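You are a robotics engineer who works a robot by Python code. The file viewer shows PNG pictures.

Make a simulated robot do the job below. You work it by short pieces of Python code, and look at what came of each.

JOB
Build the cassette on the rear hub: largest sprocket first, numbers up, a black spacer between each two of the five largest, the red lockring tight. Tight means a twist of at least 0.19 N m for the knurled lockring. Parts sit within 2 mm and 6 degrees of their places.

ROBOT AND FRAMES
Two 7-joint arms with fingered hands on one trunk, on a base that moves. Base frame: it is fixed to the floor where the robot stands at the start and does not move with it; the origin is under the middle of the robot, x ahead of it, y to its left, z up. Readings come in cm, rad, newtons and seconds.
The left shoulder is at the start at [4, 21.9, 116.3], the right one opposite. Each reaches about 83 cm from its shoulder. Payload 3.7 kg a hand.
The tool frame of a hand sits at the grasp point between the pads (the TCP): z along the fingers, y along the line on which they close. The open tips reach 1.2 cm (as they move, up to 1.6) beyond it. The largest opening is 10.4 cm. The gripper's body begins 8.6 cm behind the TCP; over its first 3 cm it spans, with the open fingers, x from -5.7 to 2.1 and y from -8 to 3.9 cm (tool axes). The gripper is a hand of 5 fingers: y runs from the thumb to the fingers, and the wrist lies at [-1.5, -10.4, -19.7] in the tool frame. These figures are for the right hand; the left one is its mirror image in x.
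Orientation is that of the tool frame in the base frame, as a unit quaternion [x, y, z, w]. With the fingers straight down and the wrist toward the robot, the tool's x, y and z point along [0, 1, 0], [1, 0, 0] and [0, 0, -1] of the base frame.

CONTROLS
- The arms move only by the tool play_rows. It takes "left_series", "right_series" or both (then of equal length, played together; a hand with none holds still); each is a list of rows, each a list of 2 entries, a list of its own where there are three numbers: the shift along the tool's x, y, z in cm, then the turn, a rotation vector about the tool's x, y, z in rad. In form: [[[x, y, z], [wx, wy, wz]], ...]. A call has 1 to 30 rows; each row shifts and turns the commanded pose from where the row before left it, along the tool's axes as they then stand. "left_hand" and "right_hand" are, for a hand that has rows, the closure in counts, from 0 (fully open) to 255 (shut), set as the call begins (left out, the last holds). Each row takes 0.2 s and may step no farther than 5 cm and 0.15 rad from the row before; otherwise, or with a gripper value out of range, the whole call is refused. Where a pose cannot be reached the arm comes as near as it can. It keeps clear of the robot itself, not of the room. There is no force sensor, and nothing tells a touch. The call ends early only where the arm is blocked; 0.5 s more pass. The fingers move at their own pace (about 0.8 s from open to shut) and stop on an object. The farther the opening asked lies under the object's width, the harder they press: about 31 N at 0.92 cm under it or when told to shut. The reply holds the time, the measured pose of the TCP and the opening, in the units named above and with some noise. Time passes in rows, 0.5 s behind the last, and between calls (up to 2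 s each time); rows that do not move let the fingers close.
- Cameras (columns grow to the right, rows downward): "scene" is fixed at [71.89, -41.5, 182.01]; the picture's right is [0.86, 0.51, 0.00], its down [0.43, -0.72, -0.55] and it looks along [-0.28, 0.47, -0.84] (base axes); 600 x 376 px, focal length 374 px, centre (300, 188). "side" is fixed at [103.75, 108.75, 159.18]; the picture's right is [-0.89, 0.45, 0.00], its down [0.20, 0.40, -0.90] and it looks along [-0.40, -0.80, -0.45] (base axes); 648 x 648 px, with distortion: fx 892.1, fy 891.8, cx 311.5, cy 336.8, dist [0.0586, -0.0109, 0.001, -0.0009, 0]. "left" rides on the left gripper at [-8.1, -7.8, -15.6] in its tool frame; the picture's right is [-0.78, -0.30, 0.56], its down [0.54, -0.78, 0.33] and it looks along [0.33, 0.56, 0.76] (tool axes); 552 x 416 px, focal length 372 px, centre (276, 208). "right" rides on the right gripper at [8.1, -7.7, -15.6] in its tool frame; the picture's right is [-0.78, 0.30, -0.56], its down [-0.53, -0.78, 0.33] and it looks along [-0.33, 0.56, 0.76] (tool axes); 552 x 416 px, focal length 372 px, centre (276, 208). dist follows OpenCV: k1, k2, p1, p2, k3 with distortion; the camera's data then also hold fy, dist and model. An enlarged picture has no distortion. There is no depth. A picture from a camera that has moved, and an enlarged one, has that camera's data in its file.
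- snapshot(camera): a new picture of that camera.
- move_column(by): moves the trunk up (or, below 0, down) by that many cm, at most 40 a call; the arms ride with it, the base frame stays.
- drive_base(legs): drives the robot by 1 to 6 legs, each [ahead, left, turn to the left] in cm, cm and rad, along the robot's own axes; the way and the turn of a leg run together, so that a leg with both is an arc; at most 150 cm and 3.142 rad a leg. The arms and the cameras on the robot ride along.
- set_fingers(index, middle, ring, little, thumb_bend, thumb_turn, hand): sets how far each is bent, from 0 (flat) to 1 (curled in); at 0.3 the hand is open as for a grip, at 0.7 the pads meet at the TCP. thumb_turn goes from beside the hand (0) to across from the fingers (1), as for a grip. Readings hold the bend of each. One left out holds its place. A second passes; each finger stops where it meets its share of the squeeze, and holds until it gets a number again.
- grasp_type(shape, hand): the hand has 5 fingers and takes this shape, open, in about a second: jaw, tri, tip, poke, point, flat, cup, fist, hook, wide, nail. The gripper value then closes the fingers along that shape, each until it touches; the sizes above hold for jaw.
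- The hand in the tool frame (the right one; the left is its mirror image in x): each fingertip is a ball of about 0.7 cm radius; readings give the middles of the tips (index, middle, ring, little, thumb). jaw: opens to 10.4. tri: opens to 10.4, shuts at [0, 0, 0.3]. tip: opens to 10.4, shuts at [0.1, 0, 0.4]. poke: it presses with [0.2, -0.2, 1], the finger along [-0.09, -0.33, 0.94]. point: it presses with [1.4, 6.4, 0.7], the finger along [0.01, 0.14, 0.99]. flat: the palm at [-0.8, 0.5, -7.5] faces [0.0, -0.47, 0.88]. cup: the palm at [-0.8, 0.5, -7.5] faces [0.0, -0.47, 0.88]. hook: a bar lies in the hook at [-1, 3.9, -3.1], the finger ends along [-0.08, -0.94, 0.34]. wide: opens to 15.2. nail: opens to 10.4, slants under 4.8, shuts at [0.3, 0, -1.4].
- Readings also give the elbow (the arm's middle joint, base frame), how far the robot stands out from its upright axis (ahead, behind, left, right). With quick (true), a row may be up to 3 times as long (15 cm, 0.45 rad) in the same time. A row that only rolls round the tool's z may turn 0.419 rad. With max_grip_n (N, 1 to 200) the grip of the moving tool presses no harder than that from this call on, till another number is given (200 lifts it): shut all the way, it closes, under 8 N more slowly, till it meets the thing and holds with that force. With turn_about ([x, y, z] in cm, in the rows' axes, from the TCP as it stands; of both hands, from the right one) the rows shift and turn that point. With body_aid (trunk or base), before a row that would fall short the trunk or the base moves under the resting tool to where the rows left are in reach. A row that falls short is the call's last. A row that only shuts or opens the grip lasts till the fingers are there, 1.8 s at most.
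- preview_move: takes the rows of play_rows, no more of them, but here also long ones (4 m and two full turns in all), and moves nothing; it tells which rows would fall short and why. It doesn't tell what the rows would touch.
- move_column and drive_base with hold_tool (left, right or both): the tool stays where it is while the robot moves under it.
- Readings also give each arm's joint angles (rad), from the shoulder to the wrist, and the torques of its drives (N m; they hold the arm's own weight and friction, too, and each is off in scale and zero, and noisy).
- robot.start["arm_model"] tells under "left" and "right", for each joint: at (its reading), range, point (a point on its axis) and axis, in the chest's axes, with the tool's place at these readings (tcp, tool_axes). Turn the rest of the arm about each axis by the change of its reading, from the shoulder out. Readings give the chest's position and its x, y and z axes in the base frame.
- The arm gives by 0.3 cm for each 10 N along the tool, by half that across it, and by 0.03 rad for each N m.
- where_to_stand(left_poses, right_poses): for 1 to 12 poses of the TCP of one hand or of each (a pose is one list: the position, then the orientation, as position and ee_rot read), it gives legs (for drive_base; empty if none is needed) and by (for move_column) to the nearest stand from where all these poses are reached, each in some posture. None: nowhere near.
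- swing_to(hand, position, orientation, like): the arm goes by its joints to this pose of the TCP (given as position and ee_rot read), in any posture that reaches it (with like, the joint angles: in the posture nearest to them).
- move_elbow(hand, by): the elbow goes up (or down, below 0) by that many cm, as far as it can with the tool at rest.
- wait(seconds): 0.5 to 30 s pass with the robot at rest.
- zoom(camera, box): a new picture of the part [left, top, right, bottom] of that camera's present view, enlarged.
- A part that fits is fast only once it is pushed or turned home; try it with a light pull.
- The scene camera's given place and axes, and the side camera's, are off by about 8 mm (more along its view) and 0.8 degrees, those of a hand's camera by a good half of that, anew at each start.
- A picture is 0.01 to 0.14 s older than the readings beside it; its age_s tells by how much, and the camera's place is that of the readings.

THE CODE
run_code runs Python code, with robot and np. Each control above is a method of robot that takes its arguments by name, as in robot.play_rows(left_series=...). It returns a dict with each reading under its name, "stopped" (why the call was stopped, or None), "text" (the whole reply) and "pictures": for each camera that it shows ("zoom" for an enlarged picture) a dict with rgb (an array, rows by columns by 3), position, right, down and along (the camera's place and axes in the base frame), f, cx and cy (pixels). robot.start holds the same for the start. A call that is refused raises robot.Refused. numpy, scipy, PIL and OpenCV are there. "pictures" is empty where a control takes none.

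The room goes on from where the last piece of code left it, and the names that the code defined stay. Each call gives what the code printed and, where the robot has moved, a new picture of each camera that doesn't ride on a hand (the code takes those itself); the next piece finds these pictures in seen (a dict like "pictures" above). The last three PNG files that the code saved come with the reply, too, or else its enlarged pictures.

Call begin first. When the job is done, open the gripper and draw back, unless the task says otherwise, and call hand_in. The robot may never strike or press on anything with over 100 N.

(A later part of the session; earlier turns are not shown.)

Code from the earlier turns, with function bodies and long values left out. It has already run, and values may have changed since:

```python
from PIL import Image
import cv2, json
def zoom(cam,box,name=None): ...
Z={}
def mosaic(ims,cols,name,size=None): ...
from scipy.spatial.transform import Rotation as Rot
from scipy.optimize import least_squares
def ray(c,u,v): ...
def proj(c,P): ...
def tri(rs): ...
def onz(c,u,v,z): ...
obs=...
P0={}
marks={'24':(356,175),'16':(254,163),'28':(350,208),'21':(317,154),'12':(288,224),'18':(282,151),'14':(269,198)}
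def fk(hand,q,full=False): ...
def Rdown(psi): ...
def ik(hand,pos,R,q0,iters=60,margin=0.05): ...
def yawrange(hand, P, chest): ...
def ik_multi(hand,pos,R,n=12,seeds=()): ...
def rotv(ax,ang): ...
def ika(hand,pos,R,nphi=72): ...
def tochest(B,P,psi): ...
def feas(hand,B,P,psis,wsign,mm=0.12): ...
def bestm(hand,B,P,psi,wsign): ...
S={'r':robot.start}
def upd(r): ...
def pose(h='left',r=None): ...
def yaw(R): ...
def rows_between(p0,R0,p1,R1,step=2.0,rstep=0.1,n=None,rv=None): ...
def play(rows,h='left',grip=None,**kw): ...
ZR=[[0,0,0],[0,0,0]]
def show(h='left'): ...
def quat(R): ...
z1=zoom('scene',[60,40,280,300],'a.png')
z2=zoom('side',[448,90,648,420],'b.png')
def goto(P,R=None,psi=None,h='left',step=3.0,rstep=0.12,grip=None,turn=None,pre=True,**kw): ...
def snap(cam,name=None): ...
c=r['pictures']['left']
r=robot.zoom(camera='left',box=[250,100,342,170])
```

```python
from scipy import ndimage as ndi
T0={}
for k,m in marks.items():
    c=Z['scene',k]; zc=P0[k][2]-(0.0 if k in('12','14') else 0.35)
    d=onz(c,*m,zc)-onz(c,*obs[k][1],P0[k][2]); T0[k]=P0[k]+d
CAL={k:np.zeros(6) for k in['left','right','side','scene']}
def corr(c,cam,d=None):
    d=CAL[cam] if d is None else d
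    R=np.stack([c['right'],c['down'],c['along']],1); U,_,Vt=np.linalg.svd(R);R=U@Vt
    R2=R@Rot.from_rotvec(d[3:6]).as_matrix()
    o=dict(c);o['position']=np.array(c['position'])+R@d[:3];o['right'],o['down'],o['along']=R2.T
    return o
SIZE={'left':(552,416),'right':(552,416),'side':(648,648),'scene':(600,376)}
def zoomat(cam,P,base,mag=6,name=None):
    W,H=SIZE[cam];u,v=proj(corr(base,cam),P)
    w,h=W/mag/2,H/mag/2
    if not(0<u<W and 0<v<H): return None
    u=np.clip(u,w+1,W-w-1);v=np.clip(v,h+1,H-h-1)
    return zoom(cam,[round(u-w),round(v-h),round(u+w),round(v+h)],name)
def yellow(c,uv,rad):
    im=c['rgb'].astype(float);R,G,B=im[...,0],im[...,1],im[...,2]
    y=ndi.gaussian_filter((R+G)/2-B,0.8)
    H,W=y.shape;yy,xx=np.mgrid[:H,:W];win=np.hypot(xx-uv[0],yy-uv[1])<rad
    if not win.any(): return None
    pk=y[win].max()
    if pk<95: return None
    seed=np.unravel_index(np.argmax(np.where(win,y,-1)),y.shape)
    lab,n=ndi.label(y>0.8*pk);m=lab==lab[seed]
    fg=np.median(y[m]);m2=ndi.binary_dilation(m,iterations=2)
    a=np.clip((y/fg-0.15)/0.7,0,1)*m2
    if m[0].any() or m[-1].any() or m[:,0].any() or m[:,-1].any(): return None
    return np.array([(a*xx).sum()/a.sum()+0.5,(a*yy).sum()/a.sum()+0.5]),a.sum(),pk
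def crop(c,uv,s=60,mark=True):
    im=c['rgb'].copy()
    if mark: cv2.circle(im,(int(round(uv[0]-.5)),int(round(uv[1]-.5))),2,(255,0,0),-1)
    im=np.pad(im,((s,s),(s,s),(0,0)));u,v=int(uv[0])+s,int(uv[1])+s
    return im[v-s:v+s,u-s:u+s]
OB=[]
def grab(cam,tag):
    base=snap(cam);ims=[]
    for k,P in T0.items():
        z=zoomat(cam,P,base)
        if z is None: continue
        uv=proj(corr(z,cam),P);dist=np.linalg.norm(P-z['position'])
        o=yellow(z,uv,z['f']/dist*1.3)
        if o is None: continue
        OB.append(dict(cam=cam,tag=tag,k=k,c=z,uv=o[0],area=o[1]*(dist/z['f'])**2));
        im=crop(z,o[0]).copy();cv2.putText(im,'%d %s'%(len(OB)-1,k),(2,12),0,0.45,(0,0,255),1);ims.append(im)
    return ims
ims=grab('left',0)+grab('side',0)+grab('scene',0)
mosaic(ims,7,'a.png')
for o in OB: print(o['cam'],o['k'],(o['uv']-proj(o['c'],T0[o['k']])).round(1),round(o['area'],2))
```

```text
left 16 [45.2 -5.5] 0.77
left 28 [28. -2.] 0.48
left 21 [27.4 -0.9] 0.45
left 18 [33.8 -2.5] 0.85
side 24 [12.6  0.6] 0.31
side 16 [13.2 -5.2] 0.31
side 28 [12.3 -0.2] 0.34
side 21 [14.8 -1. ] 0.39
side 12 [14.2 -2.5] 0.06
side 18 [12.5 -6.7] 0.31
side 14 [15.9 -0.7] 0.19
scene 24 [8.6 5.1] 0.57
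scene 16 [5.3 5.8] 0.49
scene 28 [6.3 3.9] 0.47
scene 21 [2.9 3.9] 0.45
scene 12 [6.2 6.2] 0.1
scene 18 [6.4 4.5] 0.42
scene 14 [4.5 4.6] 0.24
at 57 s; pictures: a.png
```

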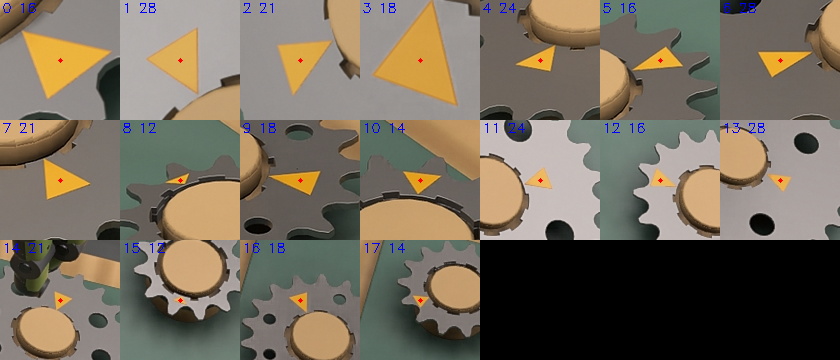

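```python
def Rt(psi,ax=0,ay=0): return Rdown(np.radians(psi))@Rot.from_rotvec(np.radians([ax,ay,0])).as_matrix()
def safe_goto(P,R,h='left',**kw):
    rows=rows_between(*pose(h),np.array(P,float),R,5,0.15)
    t=robot.preview_move(**{h+'_series':rows[:30]})['text']
    if 'every row is in reach' not in t: print('skip',P,t[:400]);return False
    goto(P,R,h=h,**kw);return True
ims=[]
for i,(P,R) in enumerate([([64,12,106],Rt(35)),([68,8,98],Rt(0)),([66,12,108],Rt(-30,20,20)),([64,14,104],Rt(-70)),([60,22,100],Rt(-115)),([62,18,106],Rt(-80,-18,-18)),([64,18,97],Rt(-40)),([58,16,110],Rt(-10,-15,15))]):
    if safe_goto(P,R):
        robot.wait(seconds=0.5);ims+=grab('left',i+1);show()
mosaic(ims,10,'a.png')
```

```text
left p [ 63.82  11.93 106.15] yaw 35.33 z [-0.0036 -0.0026 -1.    ] w 9.51 q [-1.08  2.56  1.26  1.83  1.33 -1.55  1.75] elb [ 39.  32. 129.]
skip [68, 8, 98] left hand would fall short: row 5 (row 5: joint 1, 2 at its end (1 is at the shoulder); short by 1.3 cm and 0.052 rad; another posture of the arm reaches the last pose; with body_aid the robot looks for a place from which the rows are in reach)
left fingertips at the last pose, as now bent (base frame): [[73.9, 7.3, 97.8], [74.0, 9.1, 97.6], [67.4, 10.7, 103.5], [67.3, 11.9, 104.2], [62.1, 8.2, 97
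skip [66, 12, 108] left hand would fall short: row 6, 8, 9 (row 6: joint 1, 2 at its end (1 is at the shoulder); short by 0.3 cm and 0.07 rad; another posture of the arm reaches the last pose; with body_aid the robot looks for a place from which the rows are in reach)
left fingertips at the last pose, as now bent (base frame): [[70.5, 9.1, 105.6], [71.5, 10.6, 105.9], [67.5, 11.9, 113.9], [68.1, 12.6, 114.9], [61.0,
left p [ 64.09  14.07 104.1 ] yaw -70.30 z [ 0.  0. -1.] w 9.51 q [-1.09  2.35  1.08  1.49  2.39 -1.   -0.87] elb [ 36.  37. 126.]
left p [60.25 22.25 99.95] yaw -114.82 z [ 0.003  -0.0048 -1.    ] w 9.51 q [-1.15  2.41  0.92  1.21  2.63 -1.51 -1.85] elb [ 37.  37. 125.]
skip [62, 18, 106] left hand would fall short: row 3, 4, 5 (row 3: joint 1, 5 at its end (1 is at the shoulder); short by 0.5 cm and 0.052 rad; another posture of the arm reaches the last pose; with body_aid the robot looks for a place from which the rows are in reach)
left fingertips at the last pose, as now bent (base frame): [[62.1, 12.3, 107.7], [63.7, 12.4, 107.0], [65.3, 20.8, 109.9], [66.6, 21.2, 110.1], [60.
left p [63.67 18.   96.95] yaw -40.31 z [ 0.0019  0.0053 -1.    ] w 9.51 q [-0.84  2.4   0.5   1.75  2.35 -0.41 -0.42] elb [ 33.  37. 131.]
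left p [ 57.96  15.95 109.99] yaw -11.83 z [ 0.298   0.2046 -0.9324] w 9.51 q [-0.39  2.4   0.59  2.32  1.08 -0.85  1.34] elb [ 25.  36. 138.]
at 78 s; pictures: scene, side, a.png
```

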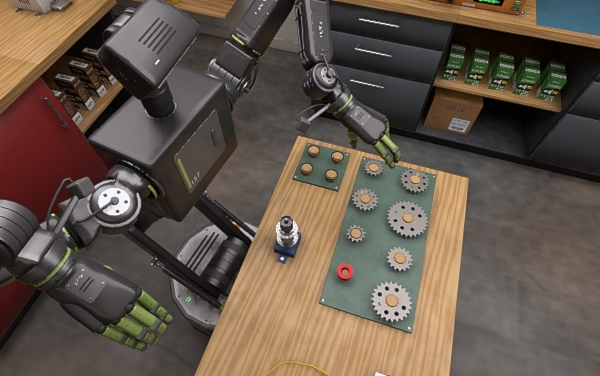

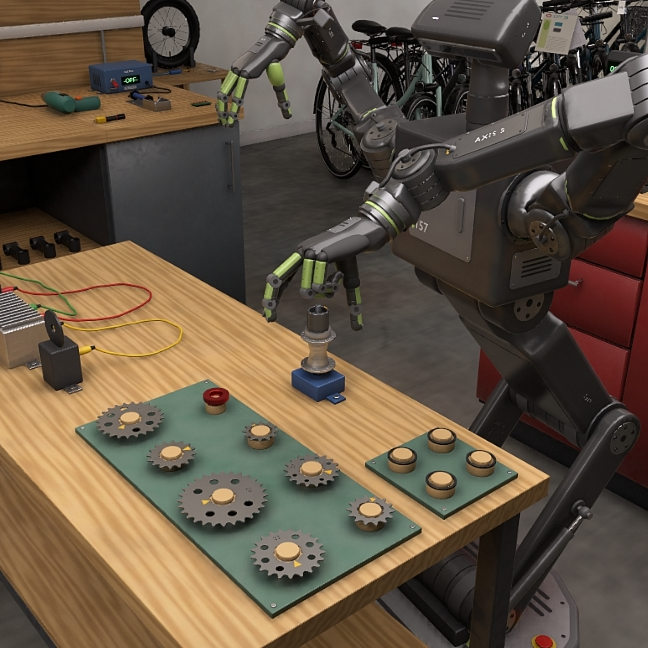

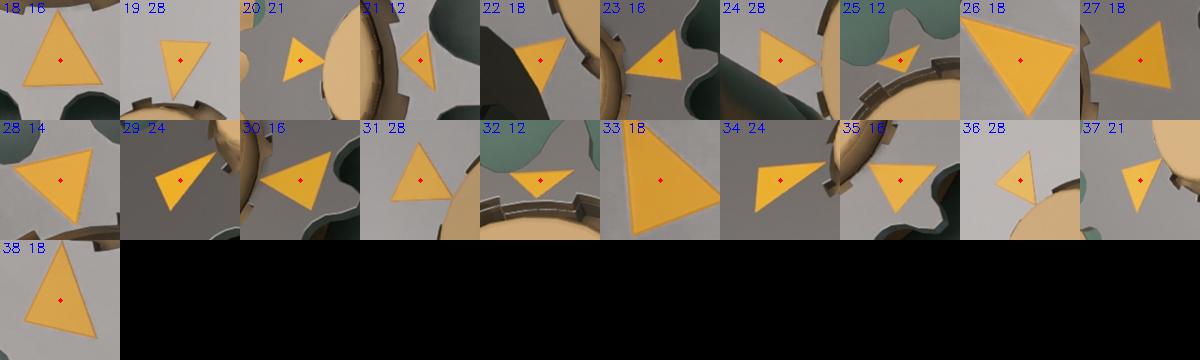

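```python
def chest():
    r=S['r'];return np.array(r['chest position']),np.array(r['chest axes']).T
def sols(P,R,h='left',dz=0):
    cp,cR=chest();cp=cp+[0,0,dz]
    Q,El,mg=ika(h,cR.T@(np.array(P,float)-cp),cR.T@R)
    return Q,El@cR.T+cp,mg
def bestq(P,R,h='left',ws=-1,dz=0):
    Q,El,mg=sols(P,R,h,dz)
    ok=(Q[:,1]<1.5)&(Q[:,5]*ws>0)&(El[:,2]>105)
    if not ok.any(): return None
    i=np.argmax(np.where(ok,mg,-1));return Q[i],El[i],mg[i]
goto([55,30,120],psi=-20);show()
b=bestq([55,30,120],Rt(-20));print(b)
q0=np.array(S['r']['left_joint angles']);cp,cR=chest()
for s in np.linspace(0,1,9):
    p,R,pts,_=fk('left',q0+(b[0]-q0)*s,True);print((cR@p+cp).round(0),(cR@pts[3]+cp).round(0))
for k,ps in [('hubtop',-120),('hubtop',-170),('hubtop',-70),('hubtop',0),('28',45),('28',0),('24',30),('21',-90),('21',90),('s2',-130)]:
    b2=bestq(P0[k],Rt(ps));print(k,ps,None if b2 is None else [np.round(x,2) for x in b2])
```

```text
left p [ 55.17  30.2  120.08] yaw -20.36 z [-6.0e-04  4.4e-03 -1.0e+00] w 9.51 q [-0.22  2.05  0.62  1.7   2.11 -1.2  -0.02] elb [ 19.  42. 131.]
(array([ 2.25071547,  1.24712754, -1.61925479,  1.71531782,  1.825858  ,
       -1.48023277,  0.11183715]), array([ 23.01485295,  44.66760681, 123.82406779]), np.float64(0.5268972278762107))
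[ 55.  30. 120.] [ 19.  43. 131.]
[ 52.  36. 120.] [ 14.  44. 129.]
[ 50.  39. 119.] [ 12.  45. 125.]
[ 49.  40. 117.] [ 12.  46. 122.]
[ 50.  39. 116.] [ 13.  46. 119.]
[ 52.  37. 115.] [ 16.  46. 117.]
[ 53.  34. 116.] [ 19.  46. 118.]
[ 55.  31. 117.] [ 22.  46. 120.]
[ 55.  30. 120.] [ 23.  45. 124.]
hubtop -120 [array([ 1.37,  0.47, -1.23,  1.91,  1.93, -1.39, -0.75]), array([ 43.56,  29.54, 111.3 ]), np.float64(0.6)]
hubtop -170 [array([ 1.78,  0.23, -1.73,  1.61,  2.41, -1.55, -1.74]), array([ 46.17,  22.2 , 122.65]), np.float64(0.45)]
hubtop -70 [array([ 1.13,  0.49, -0.97,  2.26,  1.29, -1.48,  0.28]), array([ 41.23,  30.22, 105.03]), np.float64(0.25)]
hubtop 0 [array([ 1.72,  0.27, -1.55,  2.36,  1.12, -1.78,  1.96]), array([ 46.15,  23.39, 121.  ]), np.float64(0.16)]
28 45 [array([ 1.62,  0.53, -1.92,  1.46,  0.99, -1.35,  1.8 ]), array([ 43.11,  31.11, 117.08]), np.float64(0.65)]
28 0 [array([ 1.32,  0.77, -1.46,  1.55,  0.92, -1.03,  0.85]), array([ 37.8 ,  36.97, 110.61]), np.float64(0.96)]
24 30 [array([ 1.4 , -0.13, -1.54,  0.82,  0.77, -1.4 ,  1.48]), array([ 47.09,  11.03, 111.01]), np.float64(0.28)]
21 -90 None
21 90 [array([ 1.71,  0.57, -2.12,  1.22,  1.3 , -1.52,  2.19]), array([ 42.27,  32.23, 119.08]), np.float64(0.44)]
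s2 -130 [array([ 0.7 ,  1.43, -0.93,  2.07,  2.01, -1.56, -1.78]), array([ 18.33,  46.06, 112.56]), np.float64(0.45)]
at 82 s; pictures: scene, side
```

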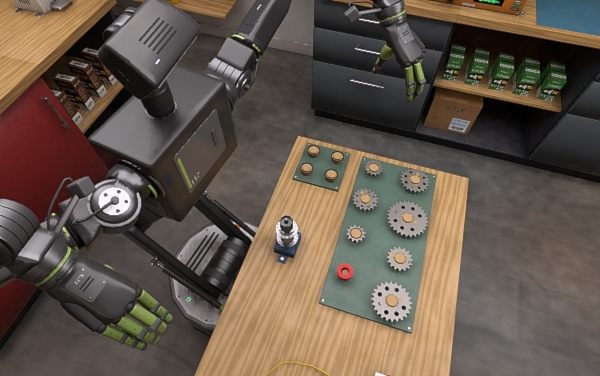

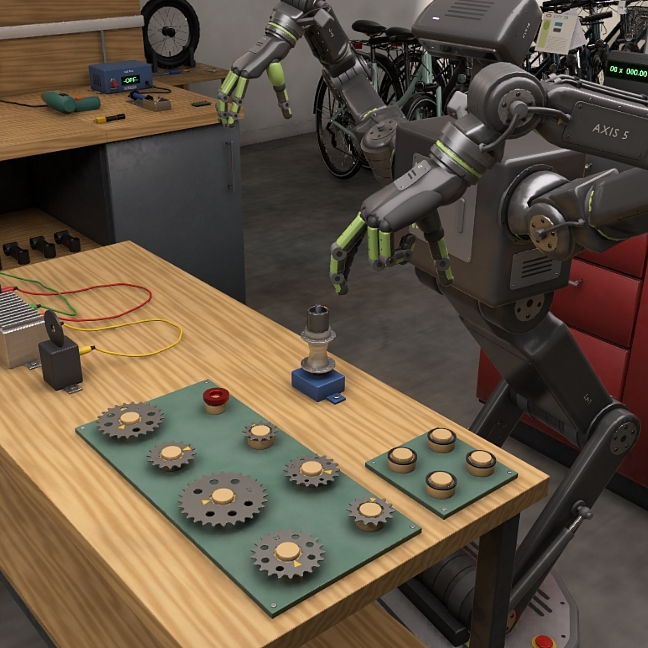

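```python
r=upd(robot.swing_to(hand='left',position=[55,30,120],orientation=quat(Rt(-20)),like=[float(x) for x in b[0]]));show()
ims=[]
for i,(P,R) in enumerate([([66,12,108],Rt(-30,20,20)),([68,8,98],Rt(0)),([66,22,102],Rt(70)),([62,18,106],Rt(-80,-18,-18)),([60,24,100],Rt(-60,20,-10)),([56,22,104],Rt(-150))]):
    if safe_goto(P,R):
        robot.wait(seconds=0.5);ims+=grab('left',i+11);show()
mosaic(ims,10,'a.png')
```

```text
left p [ 54.97  30.05 120.04] yaw -20.11 z [ 7.0e-04 -4.4e-03 -1.0e+00] w 9.51 q [ 2.17  1.25 -1.52  1.72  1.8  -1.5   0.12] elb [ 23.  45. 123.]
left p [ 66.18  11.88 107.59] yaw -26.18 z [-0.1253  0.4644 -0.8767] w 9.51 q [ 1.97  0.51 -1.74  1.53  1.5  -1.46  0.3 ] elb [ 41.  30. 127.]
left p [67.94  8.21 98.33] yaw -0.08 z [-0.     -0.0057 -1.    ] w 9.51 q [ 1.77  0.64 -1.77  1.78  1.11 -1.16  1.2 ] elb [ 41.  34. 121.]
left p [ 65.96  22.1  102.14] yaw 70.08 z [-9.0e-04  6.3e-03 -1.0e+00] w 9.51 q [ 1.86  0.63 -1.8   1.61  1.23 -1.82  2.03] elb [ 40.  34. 123.]
left p [ 61.92  17.71 105.97] yaw -77.30 z [-0.2458 -0.3537 -0.9025] w 9.51 q [ 1.52  0.83 -1.34  1.12  2.45 -1.55 -1.01] elb [ 37.  38. 116.]
left p [60.05 24.16 99.98] yaw -61.59 z [-0.319   0.2104 -0.9241] w 9.51 q [ 1.68  0.89 -1.58  1.4   1.92 -1.5  -0.56] elb [ 35.  40. 119.]
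left p [ 55.98  21.74 103.81] yaw -150.26 z [ 7.0e-04 -2.7e-03 -1.0e+00] w 9.51 q [ 1.74  0.75 -1.64  1.28  2.25 -1.99 -2.02] elb [ 39.  37. 121.]
at 115 s; pictures: scene, side, a.png
```

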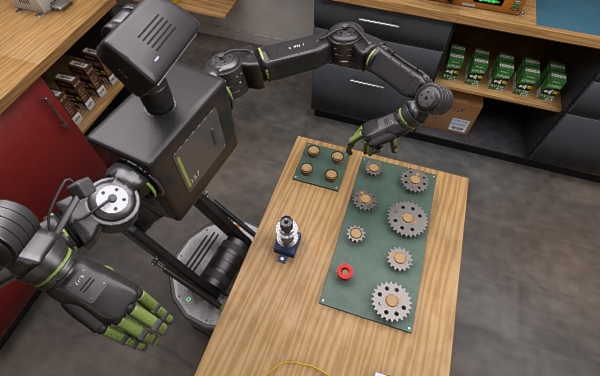

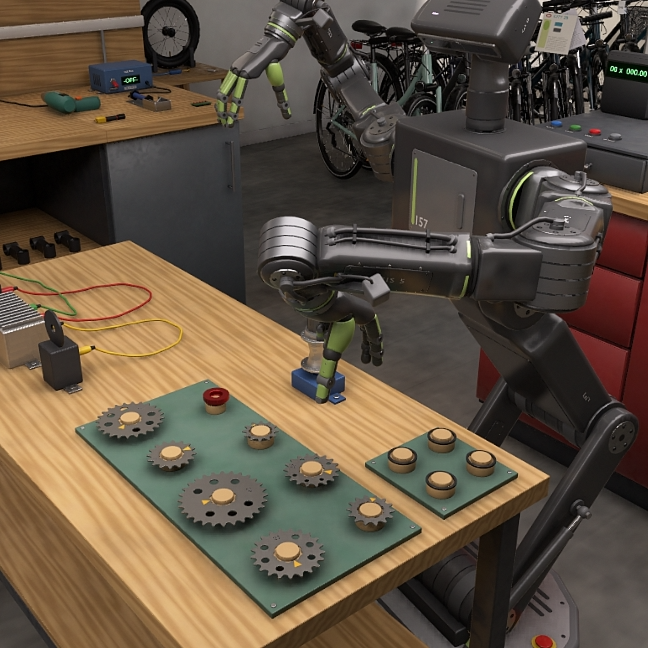

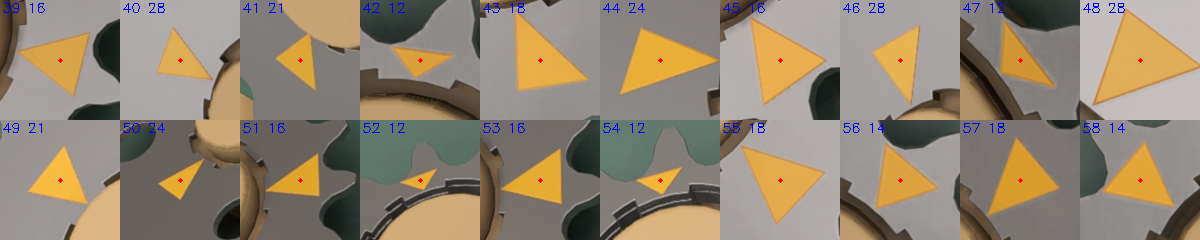

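```python
bad={22,24}
keys=list(T0);cams=['left','side','scene']
def unpack(x): return {c:x[6*i:6*i+6] for i,c in enumerate(cams)},{k:x[6*len(cams)+3*i:6*len(cams)+3*i+3] for i,k in enumerate(keys)}
def resid(x,pr=True):
    D,T=unpack(x);out=[]
    for i,o in enumerate(OB):
        if i in bad: continue
        c=corr(o['c'],o['cam'],D[o['cam']]);P=T[o['k']]
        out+=list((proj(c,P)+OFFS-o['uv'])*np.linalg.norm(P-c['position'])/c['f']/0.02)
    if pr:
        for c in cams: out+=list(D[c][:3]/(0.45 if c in('left','right') else 0.8))+list(D[c][3:]/(0.008 if c in('left','right') else 0.014))
    return np.array(out)
OFFS=0
x0=np.r_[np.zeros(6*len(cams)),np.concatenate([T0[k] for k in keys])]
sol=least_squares(resid,x0,loss='soft_l1')
D,T=unpack(sol.x)
for c in cams: print(c,D[c].round(4))
for k in keys: print(k,T[k].round(3))
rr=resid(sol.x,False).reshape(-1,2)*0.2
j=0
for i,o in enumerate(OB):
    if i in bad: continue
    print(i,o['cam'],o['tag'],o['k'],rr[j].round(2),'mm');j+=1
print(np.sqrt((rr**2).mean()))
```

```text
left [ 0.2599 -0.52    0.2028 -0.0043 -0.0051  0.0007]
side [-2.999e-01  1.076e-01  3.382e-01  1.000e-04 -4.300e-03  7.000e-04]
scene [-0.0732  0.5203 -0.649   0.0023 -0.0025  0.0058]
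24 [79.166 -5.137 87.914]
16 [72.509  4.647 87.917]
28 [74.449 17.401 87.879]
21 [68.971 33.533 87.854]
12 [61.816  3.631 88.275]
18 [57.098 18.713 87.906]
14 [54.988 27.132 88.234]
0 left 0 16 [-0.44 -1.68] mm
1 left 0 28 [-0.58 -0.95] mm
2 left 0 21 [-0.6  -0.38] mm
3 left 0 18 [-0.69 -0.45] mm
4 side 0 24 [0.12 0.01] mm
5 side 0 16 [ 0.01 -0.03] mm
6 side 0 28 [-0.06 -0.06] mm
7 side 0 21 [0.01 0.08] mm
8 side 0 12 [-0.14  0.03] mm
9 side 0 18 [-0.03  0.04] mm
10 side 0 14 [ 0.08 -0.06] mm
11 scene 0 24 [-0.11  0.08] mm
12 scene 0 16 [ 0.19 -0.09] mm
13 scene 0 28 [-0.09  0.07] mm
14 scene 0 21 [ 0.08 -0.04] mm
15 scene 0 12 [ 0.19 -0.1 ] mm
16 scene 0 18 [-0.22  0.16] mm
17 scene 0 14 [-0.02 -0.05] mm
18 left 1 16 [0.49 0.12] mm
19 left 1 28 [0.4  0.19] mm
20 left 1 21 [0.3  0.17] mm
21 left 1 12 [0.01 0.45] mm
23 left 4 16 [ 1.17 -0.36] mm
25 left 4 12 [ 0.8  -0.29] mm
26 left 4 18 [ 0.99 -0.11] mm
27 left 5 18 [-0.54  0.15] mm
28 left 5 14 [-0.38  0.39] mm
29 left 7 24 [-0.12 -0.  ] mm
30 left 7 16 [-0.46  0.37] mm
31 left 7 28 [-0.39  0.71] mm
32 left 7 12 [-0.5   0.38] mm
33 left 7 18 [-0.32  1.37] mm
34 left 8 24 [-0.61 -0.1 ] mm
35 left 8 16 [-1.    0.15] mm
36 left 8 28 [-0.46  0.01] mm
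37 left 8 21 [-0.26 -0.11] mm
38 left 8 18 [-1.46  0.07] mm
39 left 11 16 [ 0.42 -0.1 ] mm
40 left 11 28 [1.08 0.02] mm
41 left 11 21 [1.85 0.06] mm
42 left 11 12 [ 0.26 -0.12] mm
43 left 11 18 [ 1.32 -0.11] mm
44 left 12 24 [0.39 0.04] mm
45 left 12 16 [0.19 0.09] mm
46 left 12 28 [ 1.03 -0.07] mm
47 left 12 12 [-0.36 -0.14] mm
48 left 13 28 [-0.1   0.02] mm
49 left 13 21 [-0.01  0.25] mm
50 left 14 24 [0.04 0.18] mm
51 left 14 16 [-0.43  0.38] mm
52 left 14 12 [-0.79  0.32] mm
53 left 15 16 [ 0.73 -1.49] mm
54 left 15 12 [ 0.65 -2.03] mm
55 left 15 18 [ 1.2 -1.1] mm
56 left 15 14 [ 1.34 -0.46] mm
57 left 16 18 [ 0.03 -0.01] mm
58 left 16 14 [0.53 0.02] mm
0.5849259187995673
at 115 s; pictures: none, as the robot has not moved
```

```python
tags=sorted({o['tag'] for o in OB if o['cam']=='left'})
n0=len(x0)
def resid2(x,pr=True):
    D,T=unpack(x);out=[];V=x[n0:].reshape(-1,6)
    for i,o in enumerate(OB):
        if i in bad: continue
        c=corr(o['c'],o['cam'],D[o['cam']])
        if o['cam']=='left':
            v=V[tags.index(o['tag'])]; c=dict(c); Rv=Rot.from_rotvec(v[3:]).as_matrix()
            c['position']=c['position']+v[:3]
            for a in('right','down','along'): c[a]=Rv@c[a]
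        P=T[o['k']]
        out+=list((proj(c,P)-o['uv'])*np.linalg.norm(P-c['position'])/c['f']/0.01)
    if pr:
        for c in cams: out+=list(D[c][:3]/(0.45 if c in('left','right') else 0.8))+list(D[c][3:]/(0.008 if c in('left','right') else 0.014))
        out+=list((V/np.array([.06,.06,.06,.002,.002,.002])).ravel())
    return np.array(out)
sol2=least_squares(resid2,np.r_[sol.x,np.zeros(6*len(tags))],loss='soft_l1',f_scale=2)
D,T=unpack(sol2.x)
for c in cams: print(c,D[c].round(4));CAL[c]=D[c].copy()
for k in keys: print(k,T[k].round(3))
print(sol2.x[n0:].reshape(-1,6).round(4))
rr=resid2(sol2.x,False).reshape(-1,2)*0.1;print(np.sqrt((rr**2).mean()),np.abs(rr).max())
J=sol2.jac;C=np.linalg.inv(J.T@J);print(np.sqrt(np.diag(C))[:24].round(4))
TRI={k:T[k].copy() for k in keys}
def hires(cam,box,mag=4):
    W,H=SIZE[cam];l,t,r_,b_=box
    l,t,r_,b_=int(max(0,l)),int(max(0,t)),int(min(W,r_)),int(min(H,b_))
    tw,th=int(W/mag),int(H/mag)
    nx=max(1,int(np.ceil((r_-l-4)/(tw-4))));ny=max(1,int(np.ceil((b_-t-4)/(th-4))))
    xs=np.linspace(l,r_-tw,nx) if nx>1 else [(l+r_-tw)/2];ys=np.linspace(t,b_-th,ny) if ny>1 else [(t+b_-th)/2]
    tiles=[]
    for y in ys:
        for x in xs:
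            x_=int(np.clip(x,0,W-tw));y_=int(np.clip(y,0,H-th))
            tiles.append(zoom(cam,[x_,y_,x_+tw,y_+th]))
    if len(tiles)==1: return corr(tiles[0],cam)
    f=tiles[0]['f']
    x0_=min(-z['cx']*f/z['f'] for z in tiles);y0_=min(-z['cy']*f/z['f'] for z in tiles)
    x1_=max((W-z['cx'])*f/z['f'] for z in tiles);y1_=max((H-z['cy'])*f/z['f'] for z in tiles)
    w,h=int(x1_-x0_),int(y1_-y0_);acc=np.zeros((h,w,3),np.float32);ws=np.zeros((h,w),np.float32)
    wy=np.minimum(np.arange(H)+.01,H-np.arange(H)-.99).clip(0,12);wx=np.minimum(np.arange(W)+.01,W-np.arange(W)-.99).clip(0,12);wt=np.outer(wy,wx).astype(np.float32)
    for z in tiles:
        s=f/z['f'];M=np.array([[s,0,(0.5-z['cx'])*s-x0_-0.5],[0,s,(0.5-z['cy'])*s-y0_-0.5]])
        w_=cv2.warpAffine(wt,M,(w,h));acc+=cv2.warpAffine(z['rgb'].astype(np.float32),M,(w,h),flags=cv2.INTER_CUBIC,borderMode=cv2.BORDER_REPLICATE)*w_[...,None];ws+=w_
    o=dict(tiles[0]);o['rgb']=(acc/np.maximum(ws,1e-6)[...,None]).clip(0,255).astype(np.uint8);o['cx']=-x0_;o['cy']=-y0_
    for a in('position','right','down','along'): o[a]=np.mean([z[a] for z in tiles],0)
    return corr(o,cam)
def look(cam,P,rad,mag=4,name=None):
    base=corr(snap(cam),cam);u,v=proj(base,P);rp=rad*base['f']/((np.array(P)-base['position'])@base['along'])
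    c=hires(cam,[u-rp,v-rp,u+rp,v+rp],mag)
    if name: Image.fromarray(c['rgb']).save(name)
    return c
def sample(c,P,im=None):
    uv=proj(c,P)-0.5;im=c['rgb'] if im is None else im
    return cv2.remap(im,uv[...,0].astype(np.float32),uv[...,1].astype(np.float32),cv2.INTER_LINEAR)
def rect(c,C,rad,n=800,R=np.eye(3)):
    g=(np.arange(n)+.5)/n*2*rad-rad;X,Y=np.meshgrid(g,-g)
    return sample(c,np.array(C)+X[...,None]*R[:,0]+Y[...,None]*R[:,1])
goto([52,8,110],psi=-135);goto([46,-5.5,106],psi=-120);show()
Hv=[look('left',[46,-5.5,98.5],4.2,4,'a.png')]
```

```text
left [ 0.1553 -0.4316  0.2149 -0.0019 -0.0012 -0.001 ]
side [-0.3024 -0.0898  0.3587 -0.0018 -0.0042  0.0018]
scene [-4.275e-01  2.568e-01 -6.640e-01 -8.000e-04  3.000e-04  4.500e-03]
24 [79.185 -5.161 87.874]
16 [72.51   4.619 87.863]
28 [74.46  17.391 87.846]
21 [68.985 33.498 87.828]
12 [61.795  3.588 88.189]
18 [57.099 18.7   87.849]
14 [54.99  27.095 88.156]
[[ 0.0078  0.0156  0.087  -0.0002 -0.0014  0.0001]
 [-0.0193 -0.0354  0.0397  0.0002  0.001  -0.0004]
 [-0.0165 -0.024  -0.0452 -0.      0.0012 -0.0011]
 [ 0.0226 -0.0255 -0.0053 -0.0005 -0.0006  0.0005]
 [-0.0398  0.0258  0.0551  0.0018 -0.0004 -0.0002]
 [ 0.0425  0.0939 -0.0148  0.0005 -0.0003 -0.0002]
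 [-0.0193 -0.031  -0.0517 -0.0004 -0.0002  0.0016]
 [ 0.019  -0.0151 -0.0826 -0.0007  0.0002 -0.0001]
 [-0.0003  0.0279 -0.0447 -0.0006 -0.0003  0.002 ]
 [ 0.0517  0.0177 -0.0168  0.0004 -0.0014  0.0004]
 [-0.0532 -0.0393  0.0462 -0.0024  0.0017 -0.0005]
 [ 0.0047  0.0119  0.0348 -0.0004 -0.0002 -0.    ]]
0.030018421601806393 0.10998617037660574
[0.0639 0.0646 0.0988 0.0018 0.0017 0.0019 0.2707 0.2604 0.3328 0.0019
 0.0023 0.0017 0.229  0.2075 0.3022 0.0018 0.0021 0.0024 0.0806 0.0816
 0.1184 0.0539 0.0542 0.1116]
left p [ 45.96  -5.37 105.95] yaw -120.02 z [ 0.0033 -0.003  -1.    ] w 9.51 q [ 1.89  0.51 -1.64  1.88  2.36 -1.14 -0.93] elb [ 42.  30. 125.]
at 121 s; pictures: scene, side, a.png
```

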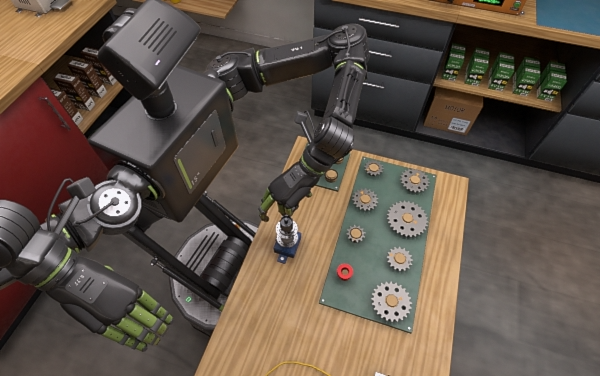

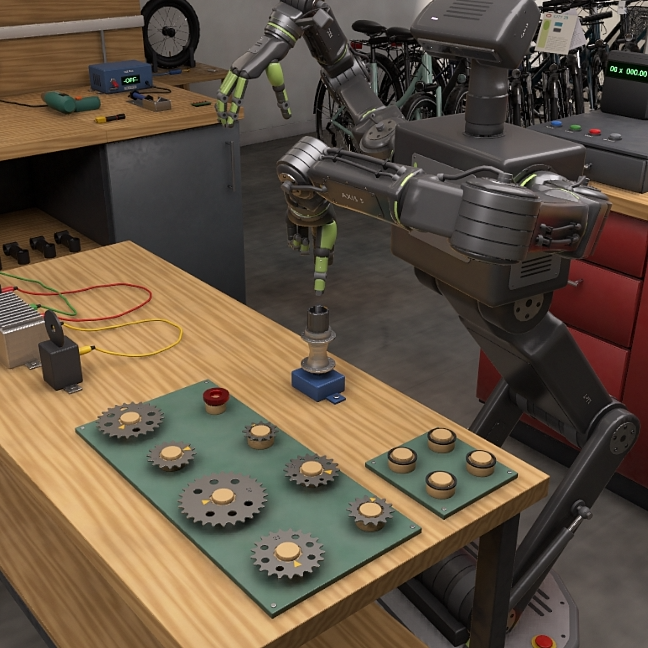

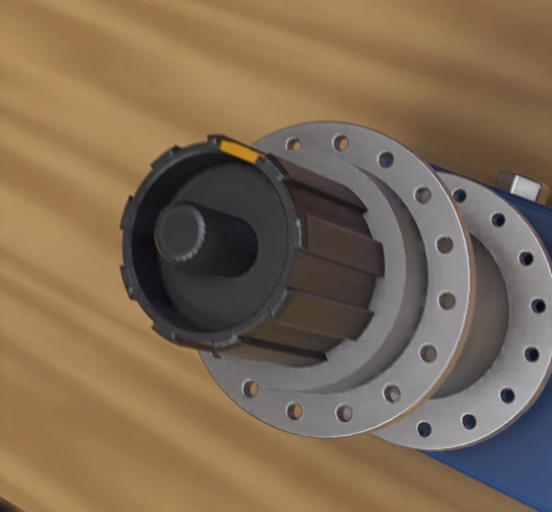

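```python
Hv=[look('left',[46,-5.5,98.5],3.8,6)]
goto([46,-5.5,106],psi=-175);robot.wait(seconds=.5);Hv.append(look('left',[46,-5.5,98.5],3.8,6))
goto([46,-3.5,106],psi=-65);robot.wait(seconds=.5);Hv.append(look('left',[46,-5.5,98.5],3.8,6));show()
Hv.append(look('side',[46,-5.5,96.5],3,6));Hv.append(look('scene',[46,-5.5,96.5],3,6))
mosaic([rect(c,[46,-5.5,99.6],2.6,600) for c in Hv],3,'a.png')
# right camera mount
pr,Rr=pose('right',robot.start);c=robot.start['pictures']['right']
MOUNT={}
for h in['left','right']:
    pr,Rr=pose(h,robot.start);c=robot.start['pictures'][h]
    MOUNT[h]=(Rr.T@(c['position']-pr),Rr.T@np.stack([c['right'],c['down'],c['along']],1))
print(MOUNT)
def campose(h,target,az,el,dist,roll,px):
    d=-np.array([np.cos(np.radians(el))*np.cos(np.radians(az)),np.cos(np.radians(el))*np.sin(np.radians(az)),np.sin(np.radians(el))])
    C=np.array(target)-d*dist
    rgt=np.cross(d,[0,0,1]);rgt/=np.linalg.norm(rgt);dn=np.cross(d,rgt)
    Rc=np.stack([rgt,dn,d],1)@Rot.from_rotvec([0,0,np.radians(roll)]).as_matrix()
    v=np.array([(px[0]-276)/372.5,(px[1]-208)/372.5,1]);v/=np.linalg.norm(v)
    ax=np.cross(v,[0,0,1]);Rc=Rc@Rot.from_rotvec(ax/np.linalg.norm(ax)*np.arccos(v[2])).as_matrix()
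    R=Rc@MOUNT[h][1].T;return C-R@MOUNT[h][0],R
box=np.array([[x,y,z] for x in(-5.8,2.4) for y in(-6.8,7.4) for z in(-12.9,1.1)])
res=[]
for az in[-45,-60]:
  for roll in range(-180,180,20):
    for px in[(130,130),(130,250),(250,90)]:
        P,R=campose('right',[46,-5.5,99],az,22,32,roll,px)
        pts=P+box@R.T
        Q,El,mg=sols(P,R,'right');ok=(El[:,2]>103)
        if ok.any():
            i=np.argmax(np.where(ok,mg,-1))
            res.append((round(mg[i],2),az,roll,px,P.round(0),round(np.hypot(*(pts[:,:2]-[46,-5.5]).T).min(),1),round(pts[:,2].min(),1),Q[i].round(2),El[i].round(0)))
for x in sorted(res,key=lambda x:-x[0])[:25]: print(x)
```

```text
left p [ 46.09  -3.57 106.31] yaw -65.18 z [-0.0032  0.0054 -1.    ] w 9.51 q [ 2.32  0.64 -2.    2.25  1.89 -0.65  0.31] elb [ 34.  34. 134.]
{'left': (array([ -8.09004769,  -7.83503367, -15.64750701]), array([[-0.77617869,  0.53487057,  0.33390658],
       [-0.29581149, -0.77661988,  0.55622246],
       [ 0.5568164 ,  0.33304523,  0.76094206]])), 'right': (array([  8.04      ,  -7.72424075, -15.62821182]), array([[-0.7755    , -0.535     , -0.3351    ],
       [ 0.29532314, -0.77656252,  0.55635308],
       [-0.55783766,  0.33249811,  0.7603292 ]]))}
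(np.float64(0.81), -60, -100, (250, 90), array([ 60., -12., 107.]), np.float64(8.6), np.float64(104.0), array([ 1.72,  0.85, -1.63,  1.63, -0.54,  1.2 ,  0.72]), array([ 43., -50., 119.]))
(np.float64(0.74), -60, -120, (250, 90), array([ 58., -12., 110.]), np.float64(5.3), np.float64(105.1), array([ 1.88,  0.94, -1.81,  1.77, -0.39,  1.07,  0.31]), array([ 41., -52., 122.]))
(np.float64(0.73), -60, -80, (250, 90), array([ 61., -13., 104.]), np.float64(9.2), np.float64(101.0), array([ 1.75,  0.76, -1.73,  1.49, -0.49,  1.27,  0.96]), array([ 45., -48., 120.]))
(np.float64(0.72), -45, -160, (250, 90), array([ 55., -12., 113.]), np.float64(5.4), np.float64(105.2), array([ 1.82,  0.91, -1.81,  1.69, -0.21,  1.29, -0.62]), array([ 42., -52., 121.]))
(np.float64(0.72), -60, 20, (130, 250), array([ 58., -15., 101.]), np.float64(13.0), np.float64(92.9), array([ 1.47,  0.79, -1.79,  1.3 , -0.04,  1.29,  2.15]), array([ 45., -48., 113.]))
(np.float64(0.71), -45, -140, (250, 90), array([ 57., -10., 112.]), np.float64(3.3), np.float64(105.8), array([ 1.8 ,  0.82, -1.75,  1.6 , -0.29,  1.3 , -0.21]), array([ 44., -49., 121.]))
(np.float64(0.7), -60, 100, (130, 250), array([ 51., -20.,  98.]), np.float64(13.9), np.float64(89.0), array([ 0.61,  1.04, -0.64,  1.81,  2.15, -1.29,  0.91]), array([ 32., -55., 103.]))
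(np.float64(0.68), -45, -180, (250, 90), array([ 53., -14., 113.]), np.float64(7.1), np.float64(102.4), array([ 1.8 ,  0.98, -1.86,  1.72, -0.15,  1.33, -1.04]), array([ 40., -53., 120.]))
(np.float64(0.68), -45, 120, (130, 250), array([ 53., -19., 100.]), np.float64(13.7), np.float64(90.2), array([ 1.61,  0.97, -1.86,  1.58, -0.54,  1.29, -2.32]), array([ 41., -53., 116.]))
(np.float64(0.67), -45, -120, (250, 90), array([ 60.,  -9., 110.]), np.float64(5.3), np.float64(105.1), array([ 1.84,  0.7 , -1.81,  1.48, -0.3 ,  1.33,  0.11]), array([ 45., -46., 122.]))
(np.float64(0.67), -60, 20, (130, 130), array([ 58., -19.,  97.]), np.float64(13.0), np.float64(90.2), array([ 1.51,  0.79, -1.8 ,  1.27, -0.33,  1.34,  2.27]), array([ 45., -49., 114.]))
(np.float64(0.66), -60, -120, (130, 130), array([ 54., -13., 113.]), np.float64(4.7), np.float64(109.8), array([ 1.89,  0.94, -1.84,  1.7 , -0.12,  1.35,  0.13]), array([ 41., -52., 122.]))
(np.float64(0.66), -60, -100, (130, 130), array([ 57., -12., 112.]), np.float64(5.3), np.float64(108.2), array([ 1.82,  0.85, -1.79,  1.57, -0.13,  1.35,  0.47]), array([ 43., -50., 121.]))
(np.float64(0.66), -60, -80, (130, 130), array([ 59., -12., 110.]), np.float64(7.1), np.float64(104.7), array([ 1.83,  0.76, -1.88,  1.44, -0.07,  1.35,  0.72]), array([ 44., -48., 122.]))
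(np.float64(0.66), -60, 0, (130, 130), array([ 60., -17.,  98.]), np.float64(12.7), np.float64(91.7), array([ 1.6 ,  0.72, -1.89,  1.22, -0.21,  1.35,  1.91]), array([ 46., -47., 116.]))
(np.float64(0.65), -60, -140, (130, 130), array([ 51., -15., 114.]), np.float64(8.8), np.float64(108.5), array([ 1.95,  1.03, -1.91,  1.81, -0.14,  1.35, -0.22]), array([ 38., -54., 122.]))
(np.float64(0.65), -60, -60, (130, 130), array([ 61., -12., 107.]), np.float64(8.8), np.float64(101.4), array([ 1.76,  0.71, -1.87,  1.33, -0.1 ,  1.36,  1.03]), array([ 46., -47., 120.]))
(np.float64(0.65), -60, -60, (250, 90), array([ 61., -15., 101.]), np.float64(9.7), np.float64(97.7), array([ 1.75,  0.69, -1.83,  1.37, -0.44,  1.36,  1.18]), array([ 46., -46., 120.]))
(np.float64(0.64), -45, 140, (130, 250), array([ 52., -20., 101.]), np.float64(13.7), np.float64(93.0), array([ 1.71,  1.01, -1.89,  1.67, -0.6 ,  1.37, -1.9 ]), array([ 40., -54., 118.]))
(np.float64(0.64), -60, -40, (130, 130), array([ 62., -13., 104.]), np.float64(10.5), np.float64(98.5), array([ 1.69,  0.68, -1.86,  1.25, -0.13,  1.37,  1.33]), array([ 46., -46., 119.]))
(np.float64(0.64), -60, -20, (130, 130), array([ 61., -15., 101.]), np.float64(11.9), np.float64(95.0), array([ 1.64,  0.69, -1.87,  1.21, -0.17,  1.36,  1.62]), array([ 46., -46., 117.]))
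(np.float64(0.64), -60, 120, (130, 130), array([ 45., -23., 103.]), np.float64(12.8), np.float64(92.3), array([ 1.63,  1.24, -1.86,  1.84, -0.49,  1.36, -2.16]), array([ 34., -58., 116.]))
(np.float64(0.63), -60, 120, (250, 90), array([ 45., -21., 108.]), np.float64(9.0), np.float64(94.3), array([ 1.54,  1.24, -1.81,  1.89, -0.2 ,  1.31, -2.2 ]), array([ 34., -58., 115.]))
(np.float64(0.62), -60, -140, (250, 90), array([ 56., -13., 112.]), np.float64(3.3), np.float64(105.8), array([ 1.95,  1.04, -1.88,  1.89, -0.31,  1.  , -0.09]), array([ 38., -54., 122.]))
(np.float64(0.61), -60, -160, (130, 130), array([ 48., -17., 113.]), np.float64(10.6), np.float64(106.0), array([ 1.86,  1.14, -1.81,  1.9 , -0.24,  1.38, -0.53]), array([ 36., -56., 120.]))
at 132 s; pictures: scene, side, a.png
```

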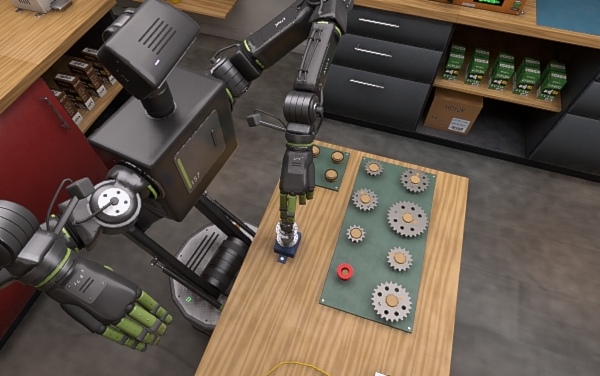

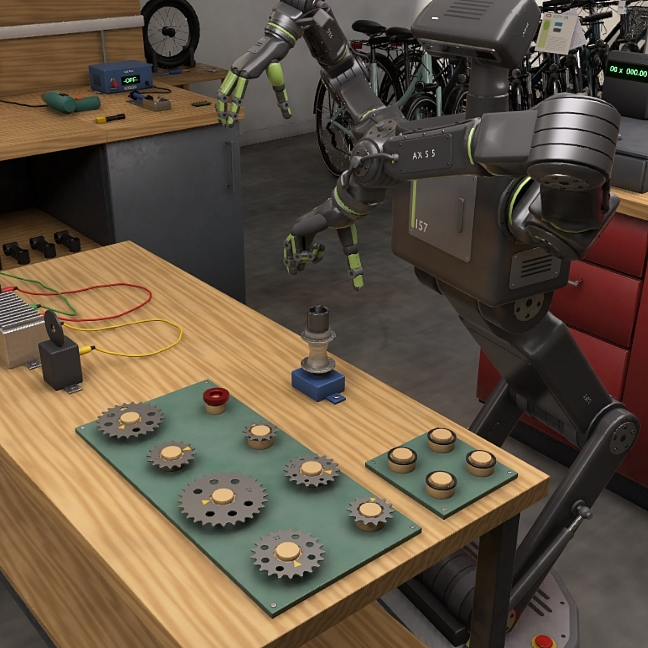

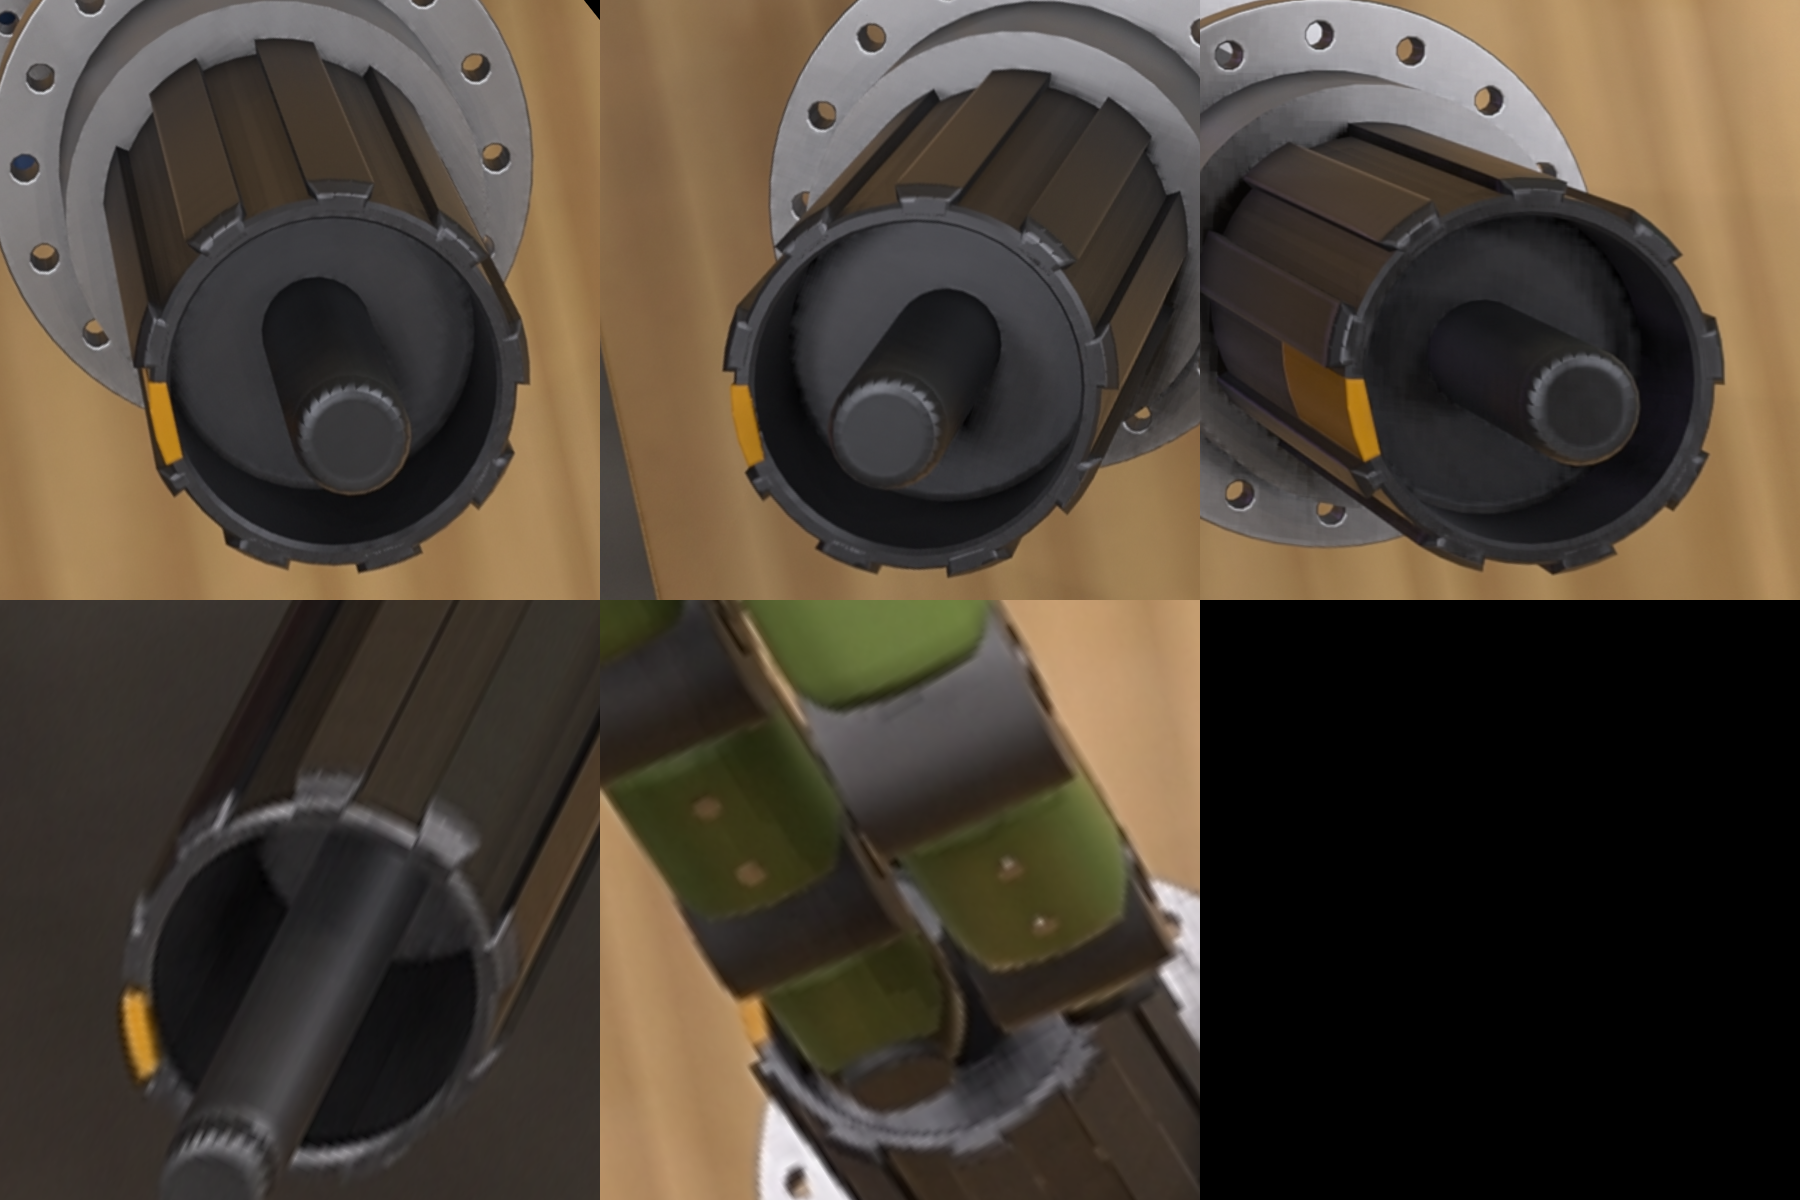

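```python
HUB=np.array([46.26,-6.24,99.6]);HA=192.7
goto([60,14,110],psi=-30);show()
Pobs,Robs=campose('right',HUB+[0,0,-0.6],-48,22,33,140,(130,240))
Q,El,mg=sols(Pobs,Robs,'right');
q0=np.array(S['r']['right_joint angles'])
i=np.argmax(np.where(El[:,2]>108,mg,-1));qo=Q[i];print(Pobs,qo,mg[i],El[i],'wrist',Pobs+Robs@[-1.5,-10.4,-19.7],'cam',Pobs+Robs@MOUNT['right'][0])
cp,cR=chest()
Pup=Pobs+[0,-8,14]
Q,El,mg=sols(Pup,Robs,'right');i=np.argmin(np.abs(Q-qo).sum(1));qu=Q[i];print(q0,qu)
for s in np.linspace(0,1,9):
    p,R,pts,_=fk('right',q0+(qu-q0)*s,True);print((cR@p+cp).round(0),(cR@pts[3]+cp).round(0),(cR@pts[5]+cp).round(0))
sd=corr(robot.start['pictures']['side'],'side')
print('motor base',onz(sd,62,385,85.3),'psu',onz(sd,20,360,85.3))
```

```text
left p [ 59.96  13.97 109.86] yaw -30.00 z [ 0.0069  0.004  -1.    ] w 9.51 q [ 2.37  0.91 -2.14  1.92  1.83 -0.89  0.33] elb [ 30.  40. 131.]
[ 51.57426151 -21.74919667 102.06336851] [ 1.77406243  1.06589658 -1.95861971  1.68261763 -0.56116939  1.38086137
 -1.91234854] 0.6070102919528524 [ 38.29801286 -54.69219012 118.76033923] wrist [ 61.98916174 -38.51396531 112.49932614] cam [ 66.73343413 -28.97805216 111.36201758]
[ 1.038  1.943 -0.047  2.194 -1.077  1.649 -2.581] [ 2.13348177  1.14761608 -2.00171122  1.51614002 -0.43489438  1.77916925
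 -1.81548093]
[ 41. -42. 122.] [ 13. -59. 124.] [ 30. -44. 142.]
[ 41. -41. 120.] [ 15. -60. 121.] [ 34. -48. 140.]
[ 43. -39. 119.] [ 18. -61. 119.] [ 38. -51. 138.]
[ 44. -37. 118.] [ 21. -61. 118.] [ 43. -52. 135.]
[ 45. -36. 117.] [ 24. -61. 117.] [ 48. -52. 132.]
[ 47. -34. 117.] [ 28. -60. 118.] [ 52. -51. 130.]
[ 48. -32. 117.] [ 30. -59. 119.] [ 56. -49. 128.]
[ 50. -31. 116.] [ 33. -58. 121.] [ 60. -48. 127.]
[ 52. -30. 116.] [ 34. -56. 123.] [ 62. -47. 127.]
motor base [ 83.82214802 -26.5294102   85.3       ] psu [ 88.48298599 -38.81497719  85.3       ]
at 137 s; pictures: scene, side
```

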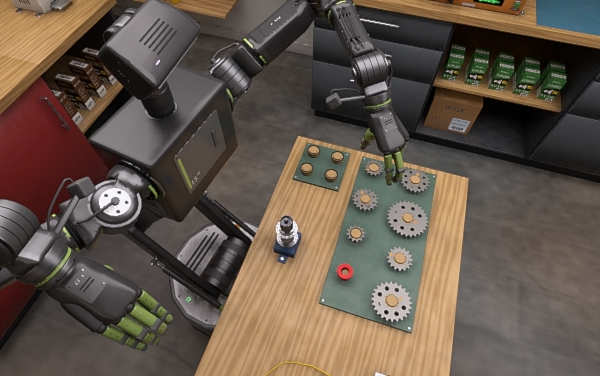

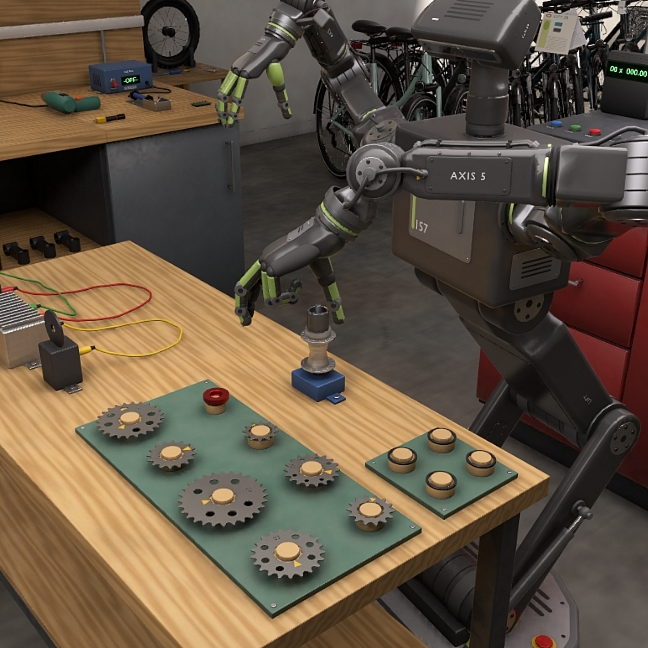

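```python
Hv[4]=look('scene',HUB-[0,0,3],3,6)
upd(robot.grasp_type(shape='fist',hand='right'))
upd(robot.swing_to(hand='right',position=[float(x) for x in Pup],orientation=quat(Robs),like=[float(x) for x in qu]));show('right')
safe_goto(Pobs,Robs,'right',step=2);show('right')
robot.wait(seconds=.5)
snap('right','a.png');cR1=look('right',HUB-[0,0,4],7,4,'b.png')
```

```text
right p [ 51.6  -29.8  115.99] yaw 33.71 z [-0.6574  0.7533 -0.0219] w 0.02 q [ 2.04  1.17 -1.87  1.52 -0.47  1.8  -1.78] elb [ 35. -56. 122.]
right p [ 51.58 -21.75 102.25] yaw 34.12 z [-0.6588  0.752  -0.0213] w 0.02 q [ 1.77  1.07 -1.96  1.69 -0.57  1.37 -1.92] elb [ 38. -55. 119.]
at 149 s; pictures: scene, side, a.png, b.png
```

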